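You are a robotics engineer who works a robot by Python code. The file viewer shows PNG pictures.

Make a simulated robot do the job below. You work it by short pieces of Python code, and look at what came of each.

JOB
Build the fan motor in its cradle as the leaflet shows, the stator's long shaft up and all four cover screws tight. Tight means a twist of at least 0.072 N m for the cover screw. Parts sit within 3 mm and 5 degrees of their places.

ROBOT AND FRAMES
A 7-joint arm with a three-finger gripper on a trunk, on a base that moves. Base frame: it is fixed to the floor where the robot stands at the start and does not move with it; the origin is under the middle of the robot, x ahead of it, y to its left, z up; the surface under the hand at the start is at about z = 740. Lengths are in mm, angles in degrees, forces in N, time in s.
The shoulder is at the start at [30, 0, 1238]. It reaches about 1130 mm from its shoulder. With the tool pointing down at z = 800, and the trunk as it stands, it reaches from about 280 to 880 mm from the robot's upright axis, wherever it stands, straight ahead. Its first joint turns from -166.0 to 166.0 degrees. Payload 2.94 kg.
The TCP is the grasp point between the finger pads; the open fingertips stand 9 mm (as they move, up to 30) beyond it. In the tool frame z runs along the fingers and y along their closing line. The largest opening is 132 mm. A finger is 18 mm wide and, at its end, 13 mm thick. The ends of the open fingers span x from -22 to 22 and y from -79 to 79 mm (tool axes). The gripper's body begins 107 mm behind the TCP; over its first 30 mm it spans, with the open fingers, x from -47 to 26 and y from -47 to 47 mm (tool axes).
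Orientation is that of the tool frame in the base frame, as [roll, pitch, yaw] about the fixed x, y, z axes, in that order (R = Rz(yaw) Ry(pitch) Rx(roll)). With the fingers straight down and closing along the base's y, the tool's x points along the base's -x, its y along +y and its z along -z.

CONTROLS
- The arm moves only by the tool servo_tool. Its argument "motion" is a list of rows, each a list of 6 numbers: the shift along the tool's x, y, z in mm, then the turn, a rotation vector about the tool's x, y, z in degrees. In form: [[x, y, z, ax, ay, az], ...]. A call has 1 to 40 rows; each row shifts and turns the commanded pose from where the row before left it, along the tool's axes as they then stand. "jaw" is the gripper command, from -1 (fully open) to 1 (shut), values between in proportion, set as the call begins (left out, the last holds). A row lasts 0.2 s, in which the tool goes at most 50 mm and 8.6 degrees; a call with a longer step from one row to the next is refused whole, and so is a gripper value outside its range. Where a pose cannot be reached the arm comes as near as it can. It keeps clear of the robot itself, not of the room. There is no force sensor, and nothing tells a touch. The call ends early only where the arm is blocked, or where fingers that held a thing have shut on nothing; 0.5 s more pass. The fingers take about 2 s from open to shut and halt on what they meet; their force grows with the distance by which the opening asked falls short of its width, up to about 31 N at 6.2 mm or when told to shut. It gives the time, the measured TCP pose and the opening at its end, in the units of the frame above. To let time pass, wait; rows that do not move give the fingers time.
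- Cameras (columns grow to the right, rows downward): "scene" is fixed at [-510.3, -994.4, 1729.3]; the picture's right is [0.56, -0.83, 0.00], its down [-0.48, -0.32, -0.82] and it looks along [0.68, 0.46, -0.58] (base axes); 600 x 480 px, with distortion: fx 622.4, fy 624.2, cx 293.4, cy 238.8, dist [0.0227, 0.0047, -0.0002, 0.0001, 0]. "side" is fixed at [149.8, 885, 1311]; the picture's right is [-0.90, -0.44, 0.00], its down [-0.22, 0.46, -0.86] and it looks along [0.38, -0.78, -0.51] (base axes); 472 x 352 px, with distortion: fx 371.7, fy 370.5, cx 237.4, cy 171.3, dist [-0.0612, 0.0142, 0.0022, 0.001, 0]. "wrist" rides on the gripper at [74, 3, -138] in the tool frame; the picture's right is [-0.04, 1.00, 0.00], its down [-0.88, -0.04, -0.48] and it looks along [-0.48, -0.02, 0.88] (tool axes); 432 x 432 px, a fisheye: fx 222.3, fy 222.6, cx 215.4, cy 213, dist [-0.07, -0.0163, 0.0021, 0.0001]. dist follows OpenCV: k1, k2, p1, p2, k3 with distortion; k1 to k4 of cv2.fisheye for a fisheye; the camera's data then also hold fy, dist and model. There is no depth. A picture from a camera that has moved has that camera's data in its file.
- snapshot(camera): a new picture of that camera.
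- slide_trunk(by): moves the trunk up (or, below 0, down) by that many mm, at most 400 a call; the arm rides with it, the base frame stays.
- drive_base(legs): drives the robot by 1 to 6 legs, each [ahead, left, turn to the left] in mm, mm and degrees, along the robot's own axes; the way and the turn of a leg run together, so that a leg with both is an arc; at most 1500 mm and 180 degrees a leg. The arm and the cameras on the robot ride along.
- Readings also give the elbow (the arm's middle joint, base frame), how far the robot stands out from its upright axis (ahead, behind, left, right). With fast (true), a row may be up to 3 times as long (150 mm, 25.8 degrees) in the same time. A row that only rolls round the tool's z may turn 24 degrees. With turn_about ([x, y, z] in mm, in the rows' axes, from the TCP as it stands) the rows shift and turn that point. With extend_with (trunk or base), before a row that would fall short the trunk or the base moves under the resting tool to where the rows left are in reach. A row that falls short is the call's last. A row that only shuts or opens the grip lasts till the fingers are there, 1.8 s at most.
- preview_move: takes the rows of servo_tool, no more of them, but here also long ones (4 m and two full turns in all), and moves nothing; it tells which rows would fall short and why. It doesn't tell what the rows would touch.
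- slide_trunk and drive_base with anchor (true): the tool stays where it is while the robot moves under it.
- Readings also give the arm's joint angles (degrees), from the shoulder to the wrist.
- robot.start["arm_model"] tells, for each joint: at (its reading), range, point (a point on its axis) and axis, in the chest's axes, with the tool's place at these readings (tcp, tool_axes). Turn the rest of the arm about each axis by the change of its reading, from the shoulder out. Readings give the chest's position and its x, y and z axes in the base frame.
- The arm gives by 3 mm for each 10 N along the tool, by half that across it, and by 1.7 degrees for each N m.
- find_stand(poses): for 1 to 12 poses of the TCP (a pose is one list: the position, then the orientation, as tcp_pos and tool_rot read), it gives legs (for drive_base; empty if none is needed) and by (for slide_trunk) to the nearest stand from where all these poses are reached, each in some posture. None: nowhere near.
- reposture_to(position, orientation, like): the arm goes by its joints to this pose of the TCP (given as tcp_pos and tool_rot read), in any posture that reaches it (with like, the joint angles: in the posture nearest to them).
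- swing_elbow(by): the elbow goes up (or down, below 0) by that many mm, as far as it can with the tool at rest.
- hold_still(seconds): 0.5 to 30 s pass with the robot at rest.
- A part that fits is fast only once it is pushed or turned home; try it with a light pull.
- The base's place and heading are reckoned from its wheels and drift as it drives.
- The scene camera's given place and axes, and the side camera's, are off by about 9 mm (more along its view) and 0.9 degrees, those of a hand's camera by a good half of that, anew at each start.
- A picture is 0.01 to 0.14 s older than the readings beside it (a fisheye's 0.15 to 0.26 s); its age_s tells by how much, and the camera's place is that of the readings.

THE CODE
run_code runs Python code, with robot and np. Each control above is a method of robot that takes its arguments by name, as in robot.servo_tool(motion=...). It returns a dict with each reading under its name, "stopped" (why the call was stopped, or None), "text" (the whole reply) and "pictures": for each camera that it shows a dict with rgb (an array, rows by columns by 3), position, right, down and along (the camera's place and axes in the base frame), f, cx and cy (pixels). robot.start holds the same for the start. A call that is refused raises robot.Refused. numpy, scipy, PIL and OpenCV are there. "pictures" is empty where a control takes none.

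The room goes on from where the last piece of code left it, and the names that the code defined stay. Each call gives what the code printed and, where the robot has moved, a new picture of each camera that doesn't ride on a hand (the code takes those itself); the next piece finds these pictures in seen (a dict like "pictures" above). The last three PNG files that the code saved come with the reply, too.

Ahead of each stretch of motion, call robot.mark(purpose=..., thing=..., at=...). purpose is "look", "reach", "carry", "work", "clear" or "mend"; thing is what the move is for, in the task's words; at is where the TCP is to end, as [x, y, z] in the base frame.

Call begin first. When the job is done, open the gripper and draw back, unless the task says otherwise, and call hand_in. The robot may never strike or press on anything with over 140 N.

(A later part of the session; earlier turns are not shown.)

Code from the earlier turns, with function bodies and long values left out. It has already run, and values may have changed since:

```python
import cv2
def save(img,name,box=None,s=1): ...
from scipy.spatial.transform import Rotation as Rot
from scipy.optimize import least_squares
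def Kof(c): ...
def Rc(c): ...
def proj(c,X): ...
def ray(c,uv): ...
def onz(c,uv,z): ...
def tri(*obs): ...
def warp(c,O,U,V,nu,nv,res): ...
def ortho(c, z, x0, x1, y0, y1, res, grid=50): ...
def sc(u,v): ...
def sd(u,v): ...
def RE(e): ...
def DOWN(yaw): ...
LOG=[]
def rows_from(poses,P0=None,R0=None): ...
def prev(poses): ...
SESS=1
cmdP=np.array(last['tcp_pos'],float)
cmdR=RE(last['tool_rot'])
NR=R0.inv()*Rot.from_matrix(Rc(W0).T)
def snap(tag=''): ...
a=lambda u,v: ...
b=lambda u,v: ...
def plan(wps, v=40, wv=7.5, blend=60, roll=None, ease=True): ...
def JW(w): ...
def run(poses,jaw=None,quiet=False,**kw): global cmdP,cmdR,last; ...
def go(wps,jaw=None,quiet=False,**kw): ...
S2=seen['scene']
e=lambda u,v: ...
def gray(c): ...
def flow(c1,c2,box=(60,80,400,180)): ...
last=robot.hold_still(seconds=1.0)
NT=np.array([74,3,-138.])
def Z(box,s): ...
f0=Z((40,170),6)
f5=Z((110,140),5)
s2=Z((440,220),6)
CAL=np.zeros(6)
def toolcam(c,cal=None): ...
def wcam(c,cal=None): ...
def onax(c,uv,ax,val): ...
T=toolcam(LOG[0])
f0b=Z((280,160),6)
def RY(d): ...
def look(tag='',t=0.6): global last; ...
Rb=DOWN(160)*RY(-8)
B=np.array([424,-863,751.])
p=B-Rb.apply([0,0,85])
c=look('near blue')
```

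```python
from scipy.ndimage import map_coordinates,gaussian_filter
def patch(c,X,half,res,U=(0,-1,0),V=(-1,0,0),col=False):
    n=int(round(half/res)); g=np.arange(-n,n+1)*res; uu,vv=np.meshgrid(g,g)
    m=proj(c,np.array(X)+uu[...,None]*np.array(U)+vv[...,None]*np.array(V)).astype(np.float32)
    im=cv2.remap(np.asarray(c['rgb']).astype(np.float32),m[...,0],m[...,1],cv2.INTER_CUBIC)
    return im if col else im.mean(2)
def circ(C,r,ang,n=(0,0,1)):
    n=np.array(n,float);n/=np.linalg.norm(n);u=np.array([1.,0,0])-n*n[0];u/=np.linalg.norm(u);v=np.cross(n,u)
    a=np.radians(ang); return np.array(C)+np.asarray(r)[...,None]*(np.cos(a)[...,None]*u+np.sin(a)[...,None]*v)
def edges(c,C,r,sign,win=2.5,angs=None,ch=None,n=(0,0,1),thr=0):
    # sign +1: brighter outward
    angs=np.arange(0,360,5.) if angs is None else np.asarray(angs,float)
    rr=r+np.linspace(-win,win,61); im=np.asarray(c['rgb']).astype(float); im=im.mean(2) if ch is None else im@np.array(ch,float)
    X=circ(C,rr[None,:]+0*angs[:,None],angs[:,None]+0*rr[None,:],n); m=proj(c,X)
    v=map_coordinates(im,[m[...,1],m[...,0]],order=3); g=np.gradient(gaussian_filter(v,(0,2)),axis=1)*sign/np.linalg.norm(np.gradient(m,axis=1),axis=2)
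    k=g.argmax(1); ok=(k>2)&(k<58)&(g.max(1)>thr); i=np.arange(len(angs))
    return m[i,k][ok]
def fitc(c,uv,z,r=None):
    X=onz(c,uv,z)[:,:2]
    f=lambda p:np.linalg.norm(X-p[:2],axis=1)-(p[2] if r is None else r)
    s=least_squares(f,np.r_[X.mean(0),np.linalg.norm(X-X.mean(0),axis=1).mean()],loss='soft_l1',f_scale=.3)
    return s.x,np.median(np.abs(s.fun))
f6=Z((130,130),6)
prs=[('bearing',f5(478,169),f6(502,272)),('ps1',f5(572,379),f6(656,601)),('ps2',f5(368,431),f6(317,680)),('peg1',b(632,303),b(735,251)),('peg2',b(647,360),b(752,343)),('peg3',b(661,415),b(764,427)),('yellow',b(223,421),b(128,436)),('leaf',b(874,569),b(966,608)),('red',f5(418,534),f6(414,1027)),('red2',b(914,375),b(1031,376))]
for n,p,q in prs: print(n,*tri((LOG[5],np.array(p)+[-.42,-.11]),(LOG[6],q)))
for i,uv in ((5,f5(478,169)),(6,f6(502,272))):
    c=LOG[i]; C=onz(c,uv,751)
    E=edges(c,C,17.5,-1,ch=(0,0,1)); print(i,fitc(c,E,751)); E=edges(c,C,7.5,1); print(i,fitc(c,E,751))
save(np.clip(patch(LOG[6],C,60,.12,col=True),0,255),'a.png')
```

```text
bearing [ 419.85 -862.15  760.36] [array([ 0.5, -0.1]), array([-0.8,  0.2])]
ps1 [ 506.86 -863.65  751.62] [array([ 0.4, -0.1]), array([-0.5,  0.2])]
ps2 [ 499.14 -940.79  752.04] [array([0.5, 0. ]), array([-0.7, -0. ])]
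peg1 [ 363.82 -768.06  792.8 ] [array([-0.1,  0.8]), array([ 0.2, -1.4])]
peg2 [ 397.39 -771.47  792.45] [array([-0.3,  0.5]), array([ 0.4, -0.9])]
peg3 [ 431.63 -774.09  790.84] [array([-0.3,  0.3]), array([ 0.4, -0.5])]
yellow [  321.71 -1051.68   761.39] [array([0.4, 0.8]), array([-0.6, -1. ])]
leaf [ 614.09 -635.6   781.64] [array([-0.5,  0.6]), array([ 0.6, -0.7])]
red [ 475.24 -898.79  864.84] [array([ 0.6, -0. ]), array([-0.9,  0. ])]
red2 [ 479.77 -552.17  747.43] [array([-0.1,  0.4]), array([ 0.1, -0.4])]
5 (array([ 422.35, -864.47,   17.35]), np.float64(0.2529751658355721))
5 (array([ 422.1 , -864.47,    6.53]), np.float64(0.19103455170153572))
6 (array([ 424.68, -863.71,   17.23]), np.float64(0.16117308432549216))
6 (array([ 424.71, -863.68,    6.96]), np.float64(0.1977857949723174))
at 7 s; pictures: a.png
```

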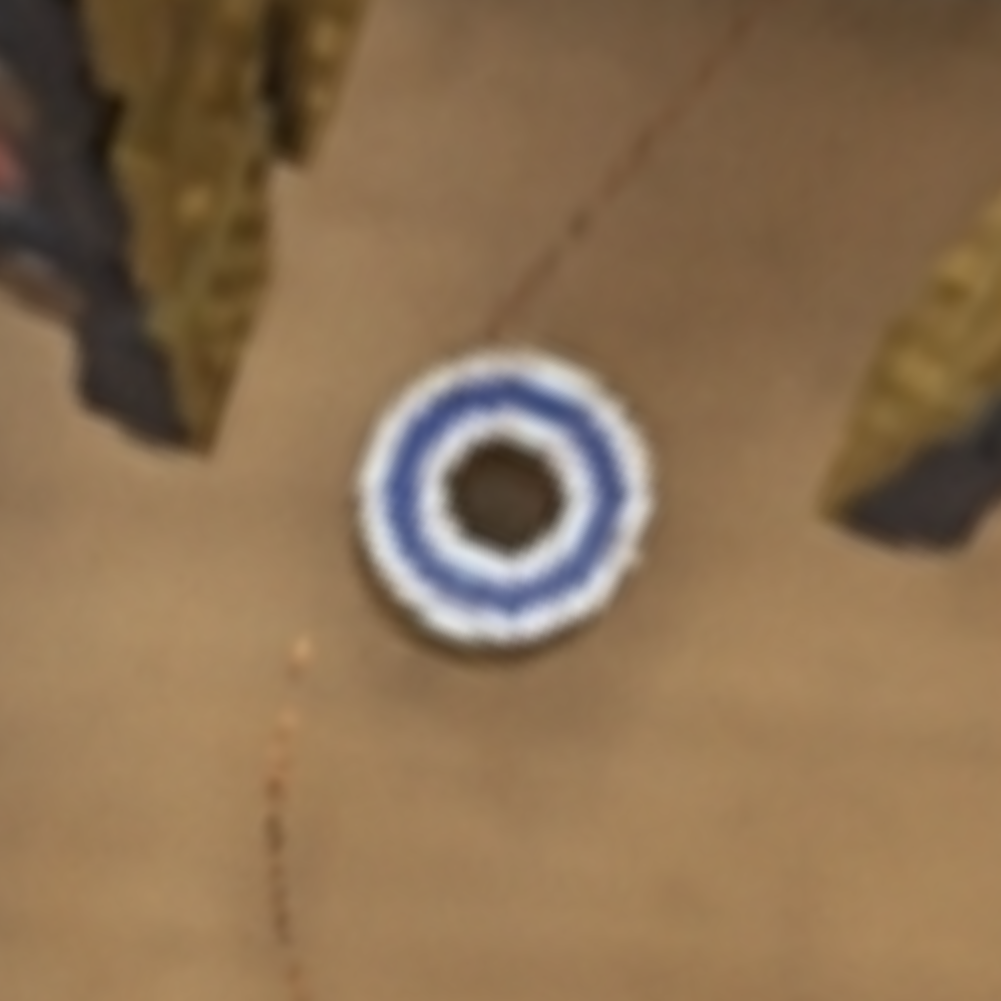

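```python
from scipy.sparse import lil_matrix
LOG[0]['read']=(robot.start['tcp_pos'],robot.start['tool_rot'])
for c in LOG:
    c['tcp0']=c['tcp'].copy(); c['rot0']=c['rot']
def snap(tag=''):
    r=robot.snapshot(camera='wrist'); c=dict(r['pictures']['wrist'])
    c['rot']=Rot.from_matrix(Rc(c).T)*NR.inv(); c['tcp']=np.array(c['position'])-c['rot'].apply(NT)
    c['tcp0']=c['tcp'].copy(); c['rot0']=c['rot']
    c['w']=last['gripper_width'];c['sess']=SESS;c['tag']=tag;c['j']=last.get('joint angles');c['read']=(last['tcp_pos'],last['tool_rot'])
    c['cmdP']=cmdP.copy();c['cmdR']=cmdR;c['id']=len(LOG)
    LOG.append(c); print('snap',c['id'],tag,c['tcp'],c['rot'].as_euler('xyz',degrees=True),'read',c['read'],'w',c['w']); return c
OBS={}  # name -> {img id: uv}
def ob(n,i,uv): OBS.setdefault(n,{})[i]=np.array(uv,float)
for n,p,q in prs: ob(n,5,np.array(p)+[-.42,-.11]); ob(n,6,q)
for n,p,q in [('red1',a(349,355),b(953,293)),('red2',a(293,410),b(914,375)),('red3',a(352,463),b(963,435)),('bearing',f0(34,142),f5(478,169)),('ps1',f0(89,311),f5(572,379)),('hole',a(318,311),b(930,239)),('peg2',f0(106,100),b(647,360)),('peg3',f0(122,182),b(661,415)),('peg1',f0(92,17),b(632,303)),('leaf',f0(502,553),b(874,569))]:
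    ob(n,0,p); ob(n,5,np.array(q)+[-.42,-.11])
FING=[(f0(537,178),[9,-66,9]),(f0b(138,100),[22,66,9]),(f0b(110,280),[-4,66,9]),(f0(562,285),[-9,-66,9]),(f0b(117,220),[4,66,9]),(f0b(95,385),[-22,66,9])]
PTS={}
def BA(ids,ref,zprior={},fsig=1.5,psig=.35,verbose=True,usefing=True,fixcal=False):
    global CAL
    names=[n for n in OBS if sum(i in ids for i in OBS[n])>=2]
    ses=sorted({LOG[i]['sess'] for i in ids}-{ref}); ni=len(ids)
    X0=np.array([PTS[n] if n in PTS else tri(*[(wcam(LOG[i]),uv) for i,uv in OBS[n].items() if i in ids])[0] for n in names])
    per={i:([k for k,n in enumerate(names) if i in OBS[n]]) for i in ids}
    uvs={i:np.array([OBS[names[k]][i] for k in per[i]]).reshape(-1,2) for i in ids}
    o1=6+6*ni;o2=o1+3*len(ses)
    def pose(x,k):
        c=LOG[ids[k]]; d=x[6+6*k:12+6*k]
        p=(c['tcp0']+np.array(c['read'][0]))/2+d[:3]; R=Rot.from_rotvec(d[3:],degrees=True)*c['rot0']
        if c['sess']!=ref:
            s=x[o1+3*ses.index(c['sess']):][:3]; Q=Rot.from_euler('z',s[2],degrees=True); p=Q.apply(p)+[s[0],s[1],0]; R=Q*R
        return p,R
    cal0=CAL.copy()
    def rob(e): 
        return e*np.sqrt(2*(np.sqrt(1+(e/1.5)**2)-1)/((e/1.5)**2+1e-12)+1e-12)
    def f(x):
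        r=[(x[:6]-cal0)/1e-3 if fixcal else x[:6]/[3,3,3,.35,.35,.35],(x[6:o1].reshape(-1,6)/[.7,.7,.7,.08,.08,.08]).ravel(),(x[o1:o2].reshape(-1,3)/[5,5,.5]).ravel()]
        X=x[o2:].reshape(-1,3)
        r.append((proj(toolcam(LOG[0],x[:6]),np.array([q for _,q in FING]))-np.array([u for u,_ in FING])).ravel()/(fsig if usefing else 1e4))
        for k,i in enumerate(ids):
            c=dict(LOG[i]); c['tcp'],c['rot']=pose(x,k)
            r.append(rob((proj(wcam(c,x[:6]),X[per[i]])-uvs[i]).ravel()/psig))
        r.append(np.array([(X[names.index(n),2]-z)/s for n,(z,s) in zprior.items()]))
        return np.concatenate(r)
    x0=np.r_[CAL,np.zeros(o2-6),X0.ravel()]; m=len(f(x0)); Sp=lil_matrix((m,len(x0)),dtype=int)
    for k in range(o2): Sp[k,k]=1
    row=o2; Sp[row:row+2*len(FING),:6]=1; row+=2*len(FING)
    for k,i in enumerate(ids):
        nn=2*len(per[i]); Sp[row:row+nn,:6]=1; Sp[row:row+nn,6+6*k:12+6*k]=1
        if o2>o1: Sp[row:row+nn,o1:o2]=1
        for j in per[i]: Sp[row:row+2,o2+3*j:o2+3*j+3]=1; row+=2
    for n in zprior: Sp[row,o2+3*names.index(n)+2]=1; row+=1
    from scipy.optimize._numdiff import approx_derivative,group_columns
    Sp=Sp.tocsr(); G=group_columns(Sp); x=x0; lam=1e-4; r=f(x)
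    for it in range(25):
        J=approx_derivative(f,x,method='2-point',abs_step=1e-5,sparsity=(Sp,G),f0=r); H=(J.T@J).toarray(); g=J.T@r
        while lam<1e4:
            dx=-np.linalg.solve(H+lam*np.eye(len(x)),g); r2=f(x+dx)
            if r2@r2<=r@r: break
            lam*=10
        done=r@r-r2@r2<1e-3; x=x+dx; r=r2; lam=max(lam/10,1e-6)
        if done: break
    sd_=np.sqrt(np.diag(np.linalg.inv(H+1e-9*np.eye(len(x)))))
    CAL=x[:6].copy()
    for k,i in enumerate(ids): LOG[i]['tcp'],LOG[i]['rot']=pose(x,k)
    for k,n in enumerate(names): PTS[n]=x[o2+3*k:o2+3*k+3].copy(); SDS[n]=sd_[o2+3*k:o2+3*k+3]
    if verbose:
        print('CAL',CAL,'+-',sd_[:6],'sess',x[o1:o2],'npts',len(names))
        for k,i in enumerate(ids):
            c=LOG[i]; e=proj(wcam(c),np.array([PTS[names[j]] for j in per[i]]).reshape(-1,3))-uvs[i]
            print(i,len(e),'med px %.2f'%np.median(np.linalg.norm(e,axis=1)),'tcp',c['tcp'],'-cam',c['tcp']-c['tcp0'],'-read',c['tcp']-c['read'][0],'-cmd',c['tcp']-c['cmdP'],'drot',x[9+6*k:12+6*k])
SDS={}
BA([0,5,6],1)
for n in PTS: print(n,PTS[n],SDS[n])
```

```text
CAL [-0.55 -0.71 -0.69 -0.6  -0.29 -0.01] +- [0.96 0.86 1.23 0.18 0.27 0.26] sess [-1.86  2.18 -0.13] npts 13
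0 10 med px 0.09 tcp [ 354.84 -389.34 1032.82] -cam [-2.46  1.42  0.12] -read [-3.16  1.36 -0.38] -cmd [-3.16  1.36 -0.38] drot [ 0.02  0.02 -0.  ]
5 13 med px 0.12 tcp [ 392.99 -834.14  960.59] -cam [ 0.81 -0.39  0.99] -read [ 0.39  0.76 -0.91] -cmd [-2.01  0.86  0.59] drot [ 0.01 -0.02  0.  ]
6 10 med px 0.12 tcp [ 411.41 -855.94  837.28] -cam [-1.04 -0.32 -0.6 ] -read [-0.09 -0.14  0.78] -cmd [-1.47  3.02  2.1 ] drot [-0.01 -0.01  0.  ]
bearing [ 429.24 -864.24  743.11] [1.81 1.11 3.32]
ps1 [ 518.76 -864.68  740.51] [2.41 1.21 2.99]
ps2 [ 508.29 -944.16  743.5 ] [2.89 2.11 3.89]
peg1 [ 368.74 -763.8   778.98] [1.25 0.97 2.65]
peg2 [ 404.63 -767.46  778.87] [1.41 0.95 2.62]
peg3 [ 440.21 -770.7   779.65] [1.61 0.94 2.54]
yellow [  324.45 -1050.38   760.57] [1.54 3.57 3.93]
leaf [ 622.8  -630.5   781.23] [2.71 1.84 2.63]
red [ 481.59 -901.12  861.66] [1.81 1.19 1.9 ]
red2 [ 485.55 -544.92  745.56] [2.19 2.06 2.85]
red1 [ 426.63 -473.33  744.97] [2.29 2.39 3.32]
red3 [ 557.52 -486.54  746.  ] [2.8  2.44 3.31]
hole [ 374.79 -497.3   756.38] [2.05 2.26 3.17]
at 7 s; pictures: none, as the robot has not moved
```

```python
BA([0,5,6],1,zprior={'bearing':(750,2),'ps1':(746,2),'ps2':(746,2)})
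print(PTS['bearing'],PTS['red'])
B=PTS['bearing'].copy()
tgt=np.array([B[0],B[1],754])-Rb.apply([0,0,30])
d=tgt-LOG[6]['tcp']; print(d)
robot.mark(purpose='reach',thing='blue bearing',at=list(tgt))
go([(cmdP+d,Rb)],v=22)
c=look('at blue'); save(c['rgb'],'a.png',None,2.5); save(c['rgb'],'b.png',(150,140,290,280),8)
```

```text
CAL [-0.45 -0.72 -1.48 -0.58 -0.23  0.01] +- [0.95 0.86 1.16 0.18 0.26 0.26] sess [-1.45 -0.66 -0.16] npts 13
0 10 med px 0.12 tcp [ 355.11 -392.37 1032.81] -cam [-2.19 -1.61  0.11] -read [-2.89 -1.67 -0.39] -cmd [-2.89 -1.67 -0.39] drot [ 0.01  0.02 -0.  ]
5 13 med px 0.13 tcp [ 392.94 -834.17  960.34] -cam [ 0.76 -0.42  0.74] -read [ 0.34  0.73 -1.16] -cmd [-2.06  0.83  0.34] drot [ 0.01 -0.02  0.01]
6 10 med px 0.15 tcp [ 411.45 -855.85  837.81] -cam [-1.   -0.23 -0.06] -read [-0.05 -0.05  1.31] -cmd [-1.43  3.11  2.64] drot [ 0.   -0.02 -0.  ]
[ 426.93 -863.29  748.61] [ 480.13 -900.49  863.54]
[ 11.55  -6.01 -54.11]
t 8.7 n 4 tcp [423.2, -863.8, 784.0] [-179.8, 7.7, 159.7] err [-1.24  1.16  2.93] [-0.08  0.35 -0.33] w 52.0 j [61.2, 62.4, 21.5, 52.2, 8.2, 37.7, -47.3]  
snap 7 at blue [ 424.19 -862.57  783.16] [-179.88    7.82  159.81] read ([423.3, -863.9, 784.0], [-179.8, 7.7, 159.7]) w 52.0
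at 9 s; pictures: scene, side, a.png, b.png
```

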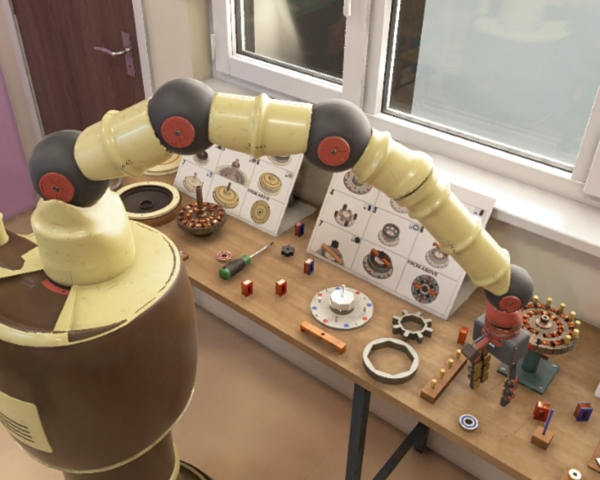

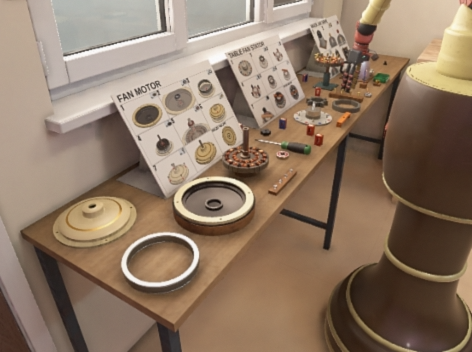

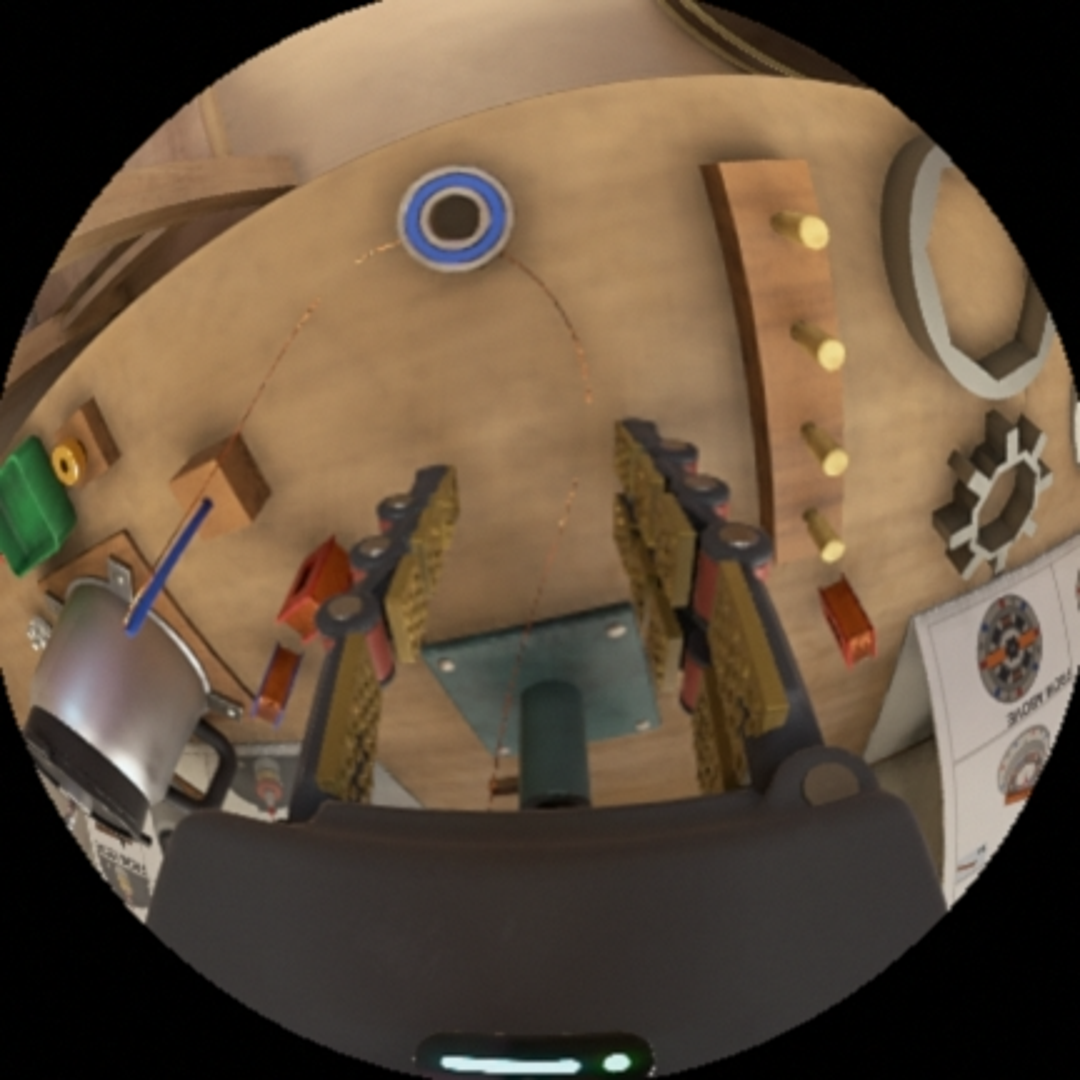

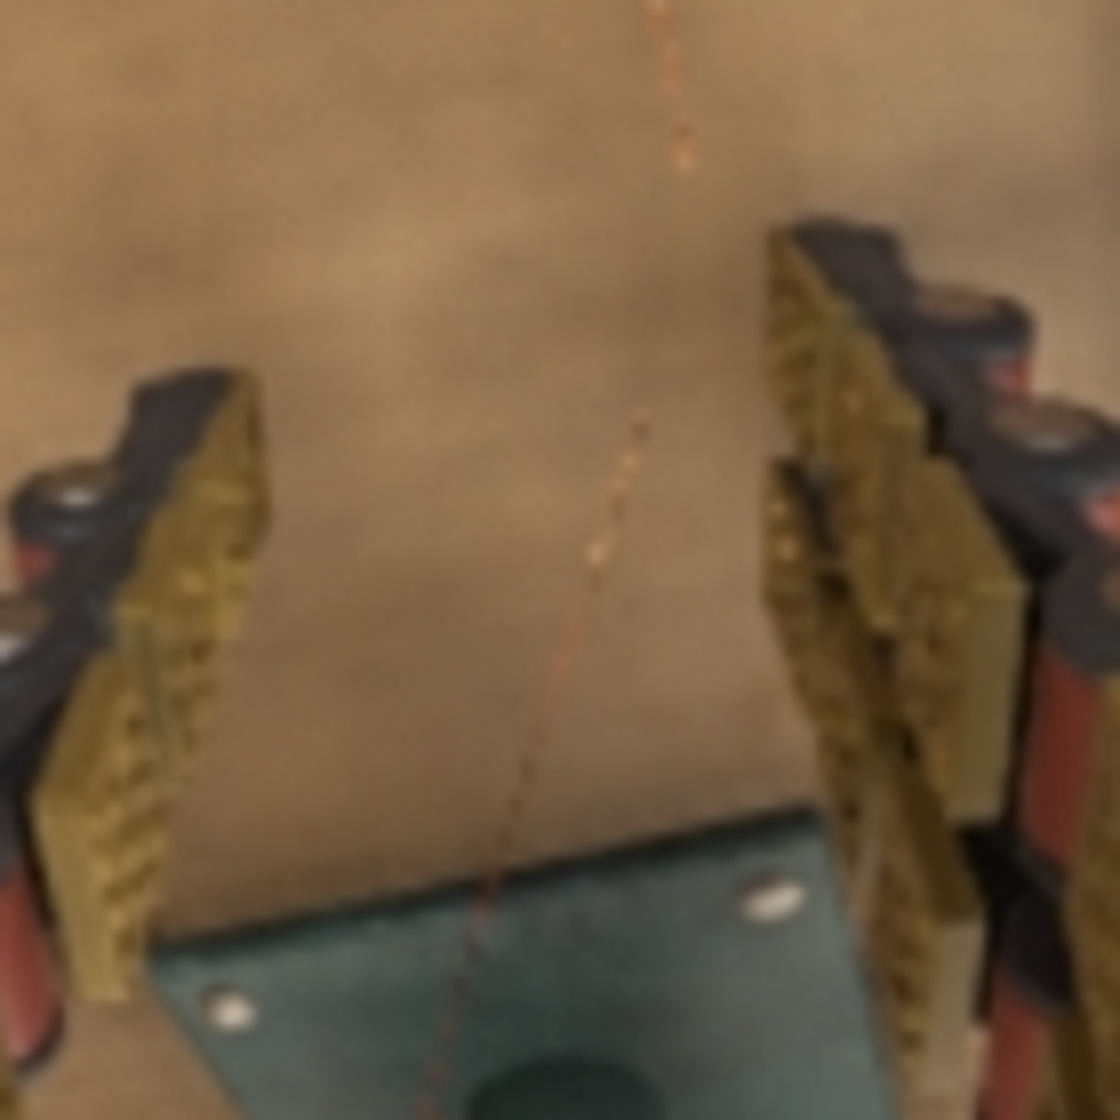

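```python
f7=Z((150,140),8)
for n,q in [('ps1',f7(773,898)),('ps2',f7(230,1008)),('peg1',b(813,233)),('peg2',b(831,354)),('peg3',b(835,461)),('yellow',b(64,463)),('leaf',b(1011,648))]: ob(n,7,q)
ob('peg4',7,b(833,549));ob('peg4',6,b(768,498))
BA([0,5,6,7],1,zprior={'bearing':(750,2),'ps1':(746,2),'ps2':(746,2)})
for n in PTS: print(n,PTS[n],SDS[n])
c2=snap('again'); print(np.abs(c2['rgb'].astype(int)-LOG[7]['rgb'])[60:120,150:215].mean())
c=wcam(LOG[7])
for z in (746,749,752):
    C=onz(c,b(455,217),z)
    print(z,fitc(c,edges(c,C,17.5,-1,win=2,ch=(0,0,1)),z),fitc(c,edges(c,C,7.5,1,win=2),z))
save(LOG[7]['rgb'],'a.png',(140,30,240,130),10)
```

```text
CAL [-0.65 -0.8  -1.72 -0.6  -0.14 -0.01] +- [0.87 0.82 1.11 0.17 0.23 0.25] sess [-0.94  0.45 -0.2 ] npts 14
0 10 med px 0.14 tcp [ 355.36 -391.49 1032.81] -cam [-1.94 -0.73  0.11] -read [-2.64 -0.79 -0.39] -cmd [-2.64 -0.79 -0.39] drot [ 0.    0.02 -0.  ]
5 13 med px 0.12 tcp [ 392.88 -834.19  960.29] -cam [ 0.7  -0.45  0.68] -read [ 0.28  0.71 -1.21] -cmd [-2.12  0.81  0.29] drot [ 0.02 -0.02 -0.02]
6 11 med px 0.23 tcp [ 411.22 -855.86  837.59] -cam [-1.23 -0.24 -0.29] -read [-0.28 -0.06  1.09] -cmd [-1.67  3.1   2.41] drot [-0.01 -0.02 -0.01]
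7 8 med px 0.16 tcp [ 424.03 -863.22  783.92] -cam [-0.16 -0.65  0.76] -read [ 0.73  0.68 -0.08] -cmd [-0.41  1.74  2.85] drot [0.   0.01 0.04]
bearing [ 426.67 -863.27  748.15] [1.15 0.86 1.56]
ps1 [ 515.32 -863.66  744.99] [1.48 0.93 1.34]
ps2 [ 505.96 -943.06  746.13] [1.61 1.29 1.5 ]
peg1 [ 367.89 -764.14  781.59] [1.01 0.87 1.55]
peg2 [ 403.09 -767.74  782.  ] [1.07 0.83 1.48]
peg3 [ 438.75 -770.94  781.43] [1.18 0.82 1.43]
yellow [  323.13 -1048.11   763.79] [1.36 2.42 2.29]
leaf [ 619.91 -631.71  783.72] [1.92 1.5  1.73]
red [ 480.01 -900.55  863.23] [1.52 1.03 1.45]
red2 [ 483.73 -546.56  748.3 ] [1.83 1.53 2.  ]
red1 [ 425.17 -475.29  747.97] [2.07 1.74 2.57]
red3 [ 555.22 -488.54  748.73] [2.33 1.83 2.56]
hole [ 373.66 -499.08  759.4 ] [1.9  1.66 2.41]
peg4 [ 470.47 -775.83  784.96] [2.57 1.18 2.74]
snap 8 again [ 424.19 -862.57  783.16] [-179.88    7.82  159.81] read ([423.3, -863.9, 784.0], [-179.8, 7.7, 159.7]) w 52.0
6.321538461538461
746 (array([ 337.22, -853.46,   17.33]), np.float64(0.0912644098033919)) (array([ 337.14, -853.37,    7.78]), np.float64(0.10902853740563856))
749 (array([ 337.25, -853.02,   17.02]), np.float64(0.08547344218581188)) (array([ 337.17, -852.94,    7.64]), np.float64(0.11061104048486747))
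752 (array([ 337.28, -852.58,   16.7 ]), np.float64(0.0880921351320687)) (array([ 337.2 , -852.51,    7.5 ]), np.float64(0.10730994940861871))
at 9 s; pictures: a.png
```

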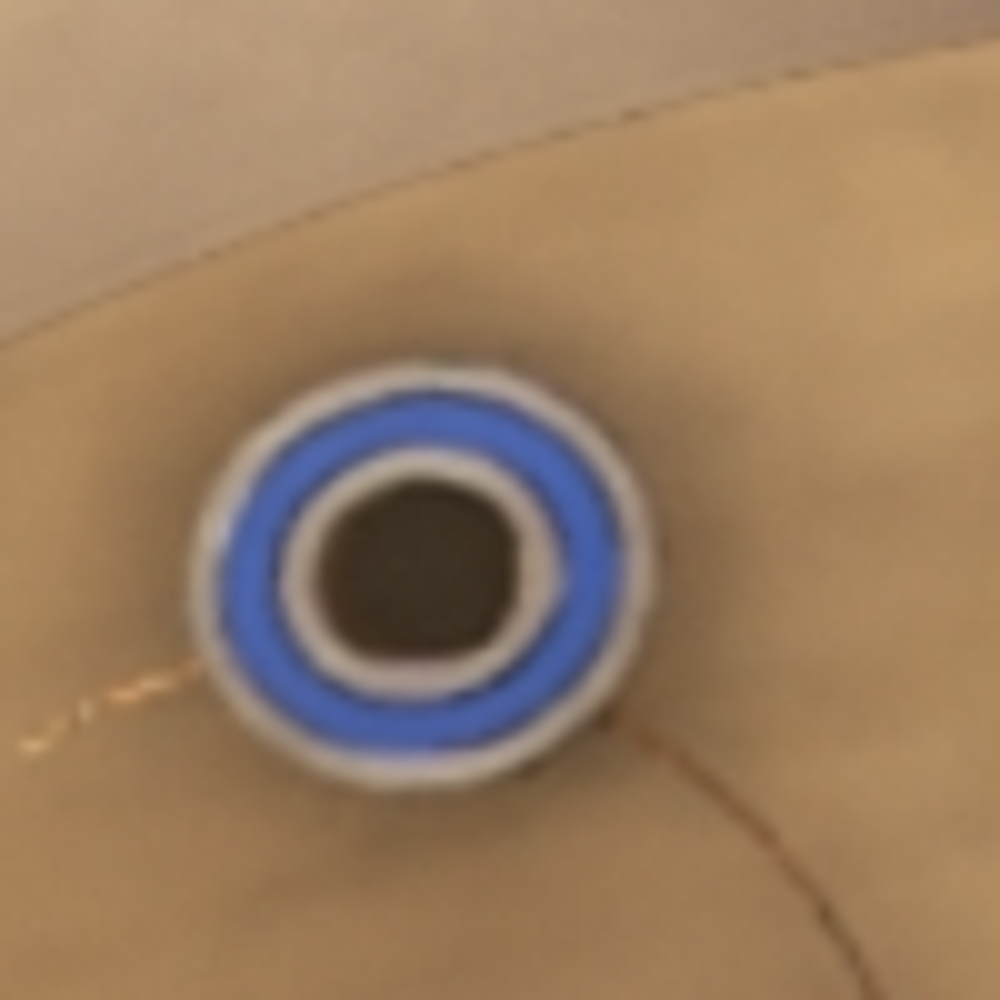

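```python
off=LOG[7]['tcp']-LOG[7]['cmdP']
tgt=np.array([337.2,-853,783.])
robot.mark(purpose='reach',thing='blue bearing',at=list(tgt))
Rb=DOWN(160)
go([(np.array([405,-861,805])-off,DOWN(160)*RY(-7)),(tgt+[0,0,22]-off,Rb),(tgt-off,Rb)],v=[25,30,15],blend=25)
c=look('at blue 2'); save(c['rgb'],'a.png',None,2.5); save(c['rgb'],'b.png',(150,140,290,280),8)
```

```text
t 11.1 n 6 tcp [338.3, -853.9, 782.8] [-180.0, 0.1, 160.1] err [0.69 0.84 2.65] [-0.03 -0.09  0.1 ] w 52.0 j [64.9, 59.0, 23.3, 56.9, 0.0, 40.3, -45.1]  
snap 9 at blue 2 [ 337.47 -852.82  782.64] [-179.91    0.03  159.95] read ([338.3, -854.0, 782.7], [-180.0, 0.1, 160.1]) w 52.0
at 12 s; pictures: scene, side, a.png, b.png
```

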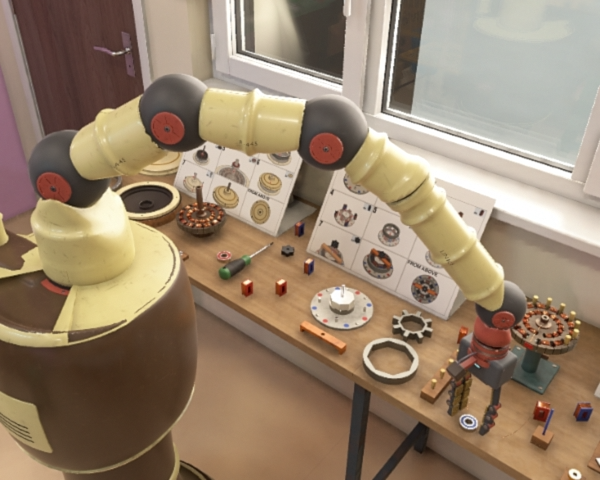

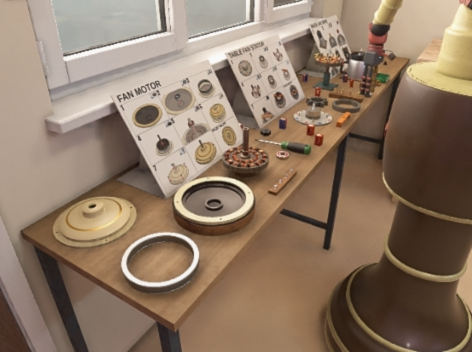

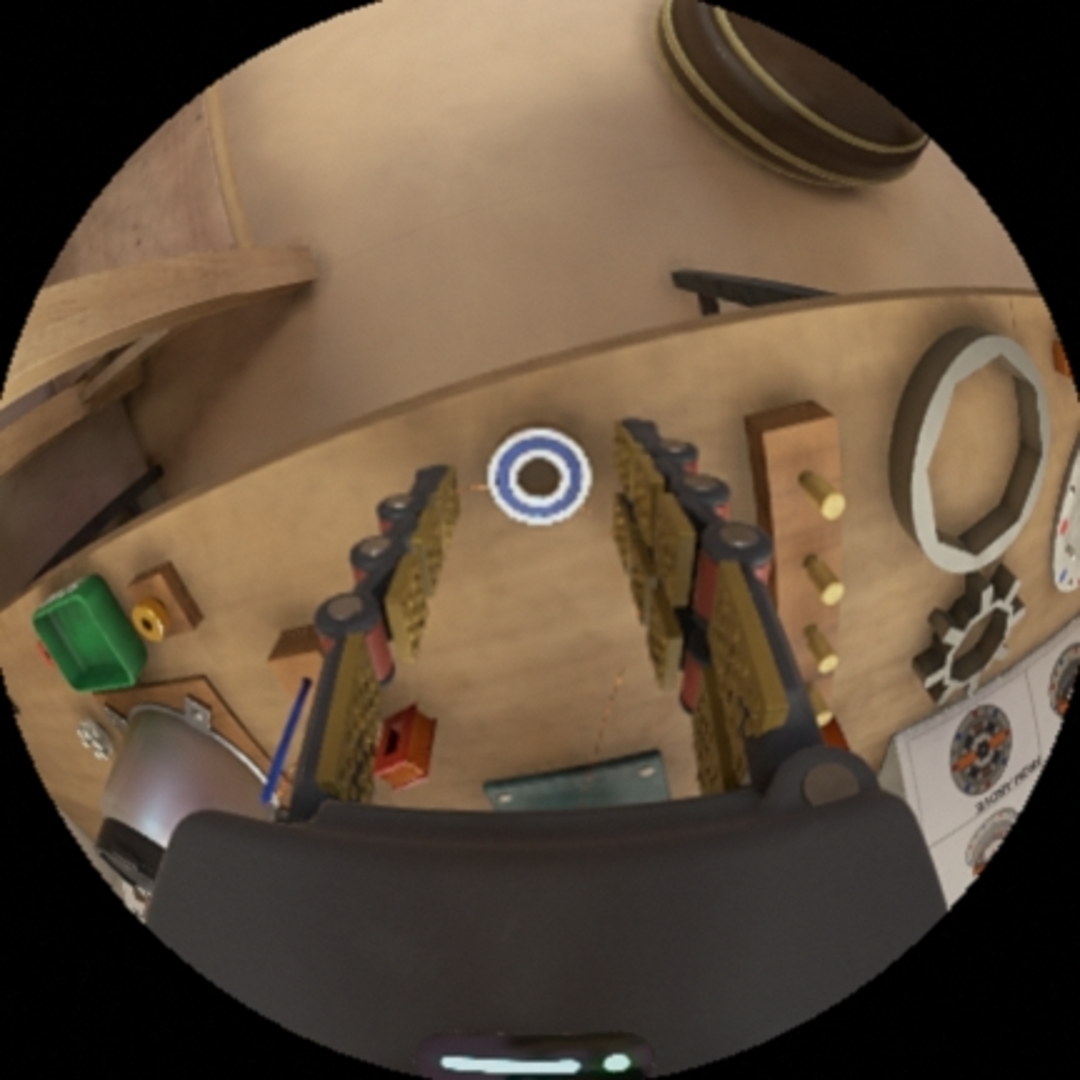

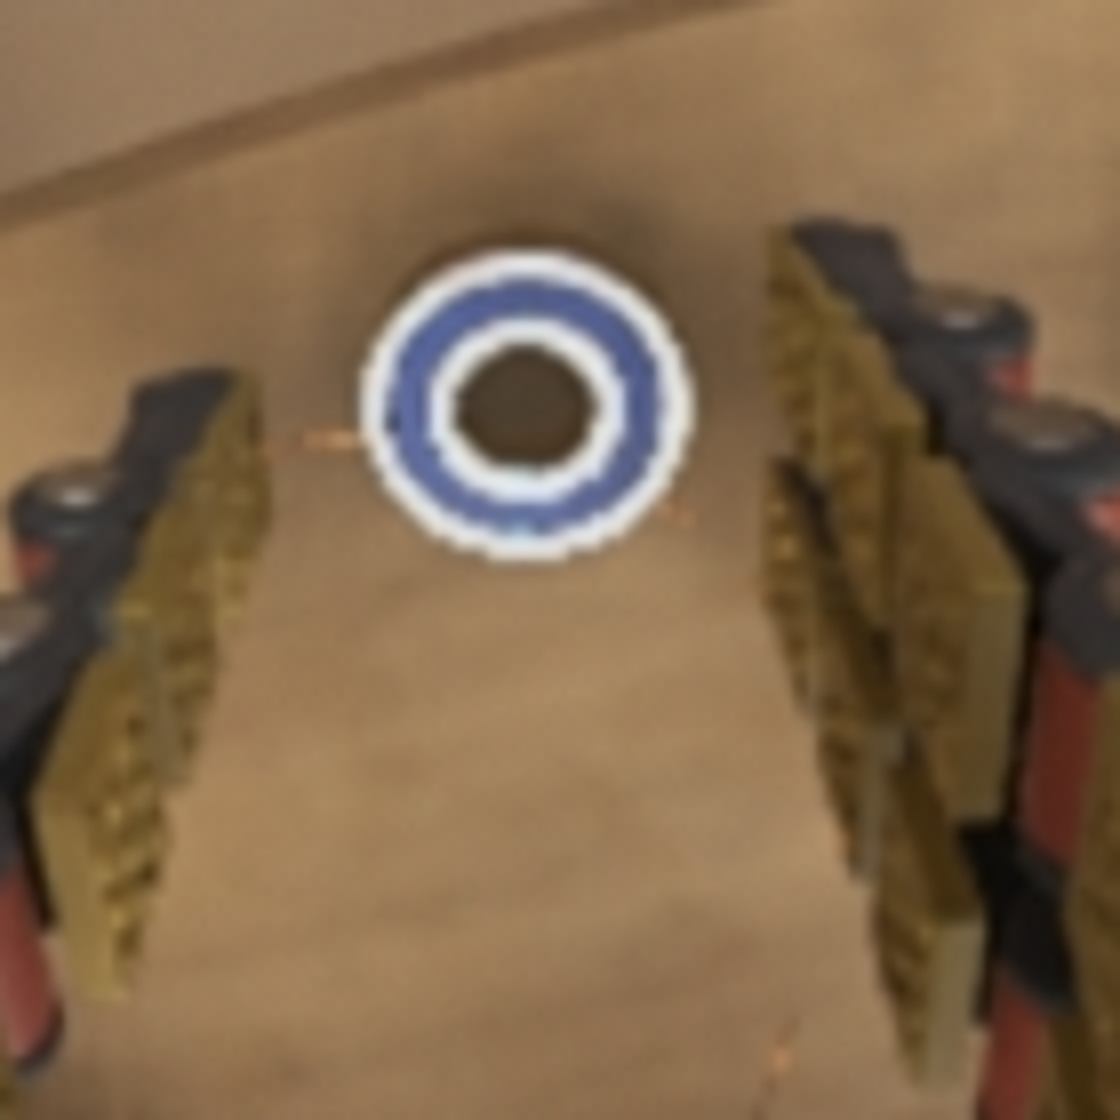

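```python
def cen(i,uv,z,r,sign,**kw):
    c=wcam(LOG[i]); C=onz(c,uv,z)
    for k in range(2):
        p,e=fitc(c,edges(c,C,r,sign,**kw),z); C=np.array([p[0],p[1],z])
    return proj(c,C),p,e
for i,uv in((7,b(455,217)),(9,f7(527,406))):
    o=cen(i,uv,749,14.5,1,win=2,ch=(1,0,-1)); o2=cen(i,uv,749,10.2,-1,win=2,ch=(1,0,-1)); print(o,o2,cen(i,uv,749,17.3,-1,win=2,ch=(0,0,1))); ob('bearing2',i,(o[0]+o2[0])/2)
for n,q in [('ps1',b(646,771)),('ps2',b(505,798)),('peg1',b(833,507)),('peg2',b(832,595)),('peg3',b(828,665)),('yellow',b(146,622)),('leaf',b(982,750))]: ob(n,9,q)
BA([0,5,6,7,9],1,zprior={'bearing':(750,3),'ps1':(746,3),'ps2':(746,3)})
for n in ('bearing','bearing2','ps1','ps2'): print(n,PTS[n],SDS[n])
print(LOG[9]['rot'].inv().apply(PTS['bearing2']-LOG[9]['tcp']))
T=toolcam(LOG[9])
for uv,x in ((f7(256,372),9),(f7(772,228),22),(f7(768,460),-4),(f7(763,590),-22),(f7(272,515),-9)): print(onax(T,uv,0,x))
```

```text
(array([181.23,  86.85]), array([ 337.29, -853.  ,   14.49]), np.float64(0.07179814964138398)) (array([181.31,  86.83]), array([ 337.3 , -852.94,   10.5 ]), np.float64(0.09746870315987444)) (array([181.2 ,  86.84]), array([ 337.26, -853.02,   17.02]), np.float64(0.11049725279846001))
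(array([215.27, 191.  ]), array([ 337.4 , -852.23,   14.34]), np.float64(0.14809050023886972)) (array([215.29, 190.77]), array([ 337.22, -852.14,   10.75]), np.float64(0.11942062596038117)) (array([215.33, 190.93]), array([ 337.36, -852.16,   17.5 ]), np.float64(0.16675139676275208))
CAL [-0.92 -0.59 -1.35 -0.54 -0.1  -0.  ] +- [0.83 0.81 1.09 0.16 0.21 0.23] sess [-0.84  0.41 -0.19] npts 15
0 10 med px 0.12 tcp [ 355.47 -391.52 1032.77] -cam [-1.83 -0.76  0.07] -read [-2.53 -0.82 -0.43] -cmd [-2.53 -0.82 -0.43] drot [ 0.01  0.02 -0.  ]
5 13 med px 0.14 tcp [ 392.97 -834.22  960.46] -cam [ 0.79 -0.47  0.85] -read [ 0.37  0.68 -1.04] -cmd [-2.03  0.78  0.46] drot [ 0.01 -0.01 -0.02]
6 11 med px 0.16 tcp [ 411.2  -855.91  837.65] -cam [-1.25 -0.29 -0.22] -read [-0.3  -0.11  1.15] -cmd [-1.69  3.04  2.48] drot [-0.   -0.02 -0.02]
7 9 med px 0.18 tcp [ 424.02 -863.21  783.9 ] -cam [-0.17 -0.64  0.74] -read [ 0.72  0.69 -0.1 ] -cmd [-0.42  1.75  2.83] drot [ 0.01 -0.01  0.01]
9 8 med px 0.19 tcp [ 337.82 -853.35  782.35] -cam [ 0.35 -0.53 -0.29] -read [-0.48  0.65 -0.35] -cmd [0.22 1.4  2.2 ] drot [-0.    0.02  0.04]
bearing [ 426.94 -863.49  747.47] [1.21 0.85 1.87]
bearing2 [ 337.53 -852.76  749.05] [0.94 0.78 1.85]
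ps1 [ 515.35 -863.78  744.74] [1.5  0.91 1.46]
ps2 [ 505.65 -942.76  746.36] [1.6  1.2  1.59]
[ 0.49  0.51 33.29]
[  9.   -26.3   26.62]
[22.   25.6  26.29]
[-4.   25.74 28.42]
[-22.    26.13  33.07]
[ -9.   -26.98  30.52]
at 12 s; pictures: none, as the robot has not moved
```

```python
def grip(jaw,n=1): return run([(cmdP.copy(),cmdR)]*n,jaw)
def rel(d,n=1,jaw=None,quiet=False):
    p=cmdP.copy(); return run([(p+np.array(d,float)*(k+1)/n,cmdR) for k in range(n)],jaw,quiet)
robot.mark(purpose='reach',thing='blue bearing',at=[337.5,-852.8,772.3])
rel([-.3,.5,-10],2)
grip(1)
c=look('gripped blue'); save(c['rgb'],'b.png',(150,140,290,280),8)
```

```text
t 12.6 n 2 tcp [338.1, -853.9, 773.0] [-180.0, 0.1, 160.1] err [0.79 0.34 2.85] [-0.03 -0.09  0.1 ] w 52.0 j [65.0, 60.2, 23.3, 56.1, 0.0, 40.0, -45.1]  
t 13.7 n 1 tcp [338.4, -853.5, 772.9] [-179.8, -0.2, 160.0] err [1.09 0.74 2.75] [-0.12  0.26  0.  ] w 34.3 j [64.9, 60.3, 23.2, 56.0, -0.1, 40.2, -44.9]  
snap 10 gripped blue [ 336.99 -852.93  770.7 ] [179.97  -0.16 160.01] read ([338.4, -853.5, 772.9], [-179.9, -0.1, 160.0]) w 34.3
at 14 s; pictures: scene, side, b.png
```

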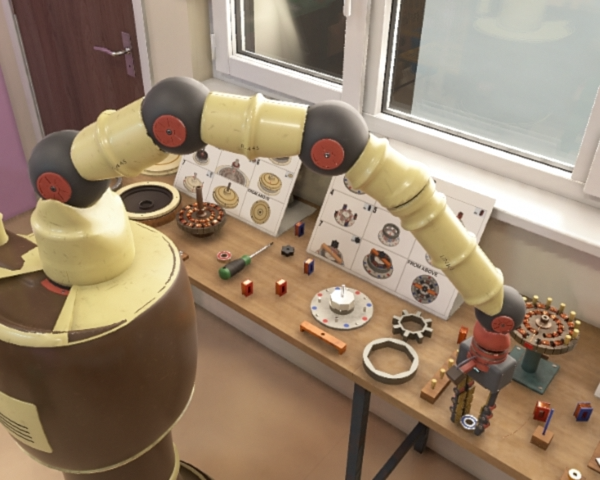

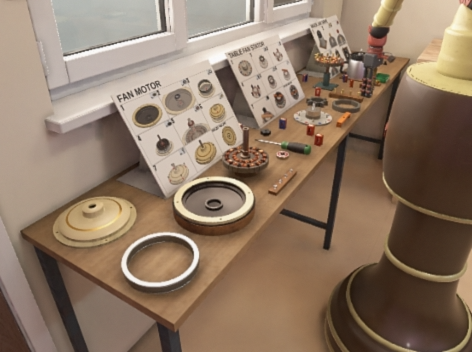

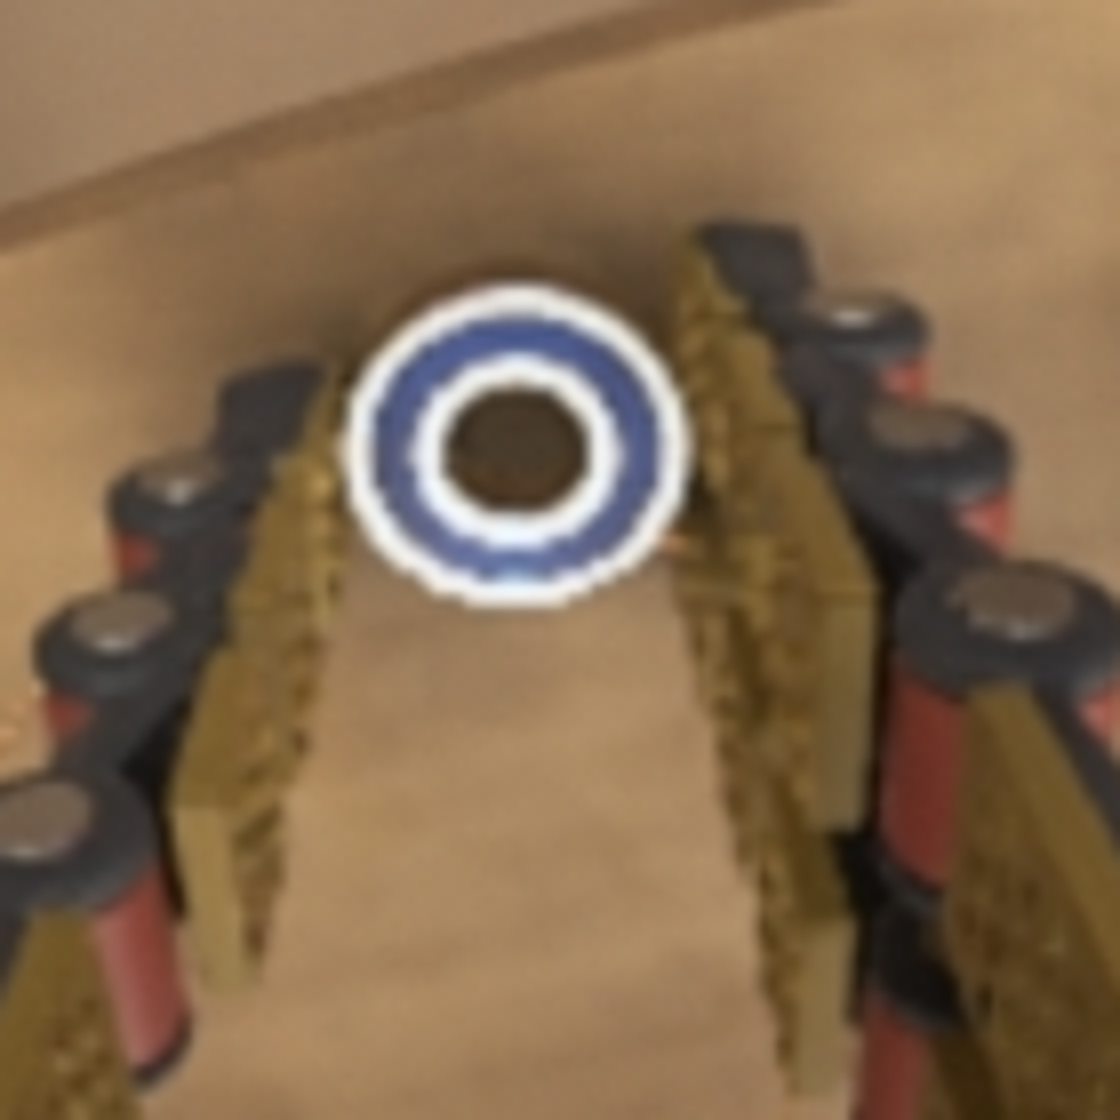

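```python
robot.mark(purpose='carry',thing='blue bearing',at=[430,-500,930])
go([(cmdP+[0,0,110],Rb),([430,-500,930],DOWN(180))],v=[35,45],blend=70)
c=look('carry blue'); save(c['rgb'],'a.png',None,2.5)
def HOR(yaw,tilt=0,up=True):
    return DOWN(yaw)*RY(90-tilt)*(Rot.identity() if up else Rot.from_euler('z',180,degrees=True))
for by in (100,150,200,250):
  for up in (True,False):
    sh=-195-by
    e=list(HOR(-7,0,up).as_euler('xyz',degrees=True))
    print(by,up,robot.find_stand(poses=[[440,-175+sh,762]+e,[360,-165+sh,762]+e])['text'].replace('\n',' '),'|',prev([([440,-150+sh,900],DOWN(270 if up else 180)),([380,-165+sh,850],HOR(-7,45,up)),([360,-165+sh,762],HOR(-7,0,up)),([440,-175+sh,762],HOR(-7,0,up))]))
```

```text
t 17.4 n 13 tcp [427.5, -495.8, 932.3] [179.9, 0.1, -179.9] err [-2.5  4.2  2.3] [ 0.1 -0.1  0.1] w 34.3 j [37.2, 16.6, 37.0, 99.2, 0.3, 26.8, -37.6]  
snap 11 carry blue [ 427.94 -495.36  931.28] [ 179.86    0.14 -179.99] read ([427.4, -495.8, 932.4], [179.9, 0.1, 180.0]) w 34.3
100 True legs: [] by: 0.0 | would fall short: row 3, 4 (row 3: joint 3, 7 at its end (1 is at the shoulder); short by 84.0 mm and 42.0 degrees; another posture of the arm reaches the last pose; with extend_with the robot looks for a place from which the rows are in reach)
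100 False legs: [] by: 0.0 | would fall short: row 3, 4 (row 3: joint 3, 7 at its end (1 is at the shoulder); short by 84.0 mm and 42.0 degrees; another posture of the arm reaches the last pose; with extend_with the robot looks for a place from which the rows are in reach)
150 True legs: [] by: 0.0 | would fall short: row 3, 4 (row 3: joint 3, 7 at its end (1 is at the shoulder); short by 69.0 mm and 34.0 degrees; another posture of the arm reaches the last pose; with extend_with the robot looks for a place from which the rows are in reach)
150 False legs: [] by: 0.0 | would fall short: row 3, 4 (row 3: joint 3, 7 at its end (1 is at the shoulder); short by 69.0 mm and 34.0 degrees; another posture of the arm reaches the last pose; with extend_with the robot looks for a place from which the rows are in reach)
200 True legs: [] by: 0.0 | would fall short: row 2, 3, 4 (row 2: joint 3, 7 at its end (1 is at the shoulder); short by 50.0 mm and 56.0 degrees; another posture of the arm reaches the last pose; with extend_with the robot looks for a place from which the rows are in reach)
200 False legs: [] by: 0.0 | would fall short: row 3, 4 (row 3: joint 3, 7 at its end (1 is at the shoulder); short by 46.0 mm and 23.0 degrees; another posture of the arm reaches the last pose; with extend_with the robot looks for a place from which the rows are in reach)
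250 True legs: [] by: 0.0 | would fall short: row 2, 3, 4 (row 2: joint 3, 7 at its end (1 is at the shoulder); short by 52.0 mm and 59.0 degrees; another posture of the arm reaches the last pose; with extend_with the robot looks for a place from which the rows are in reach)
250 False legs: [] by: 0.0 | every row is in reach
at 18 s; pictures: scene, side, a.png
```

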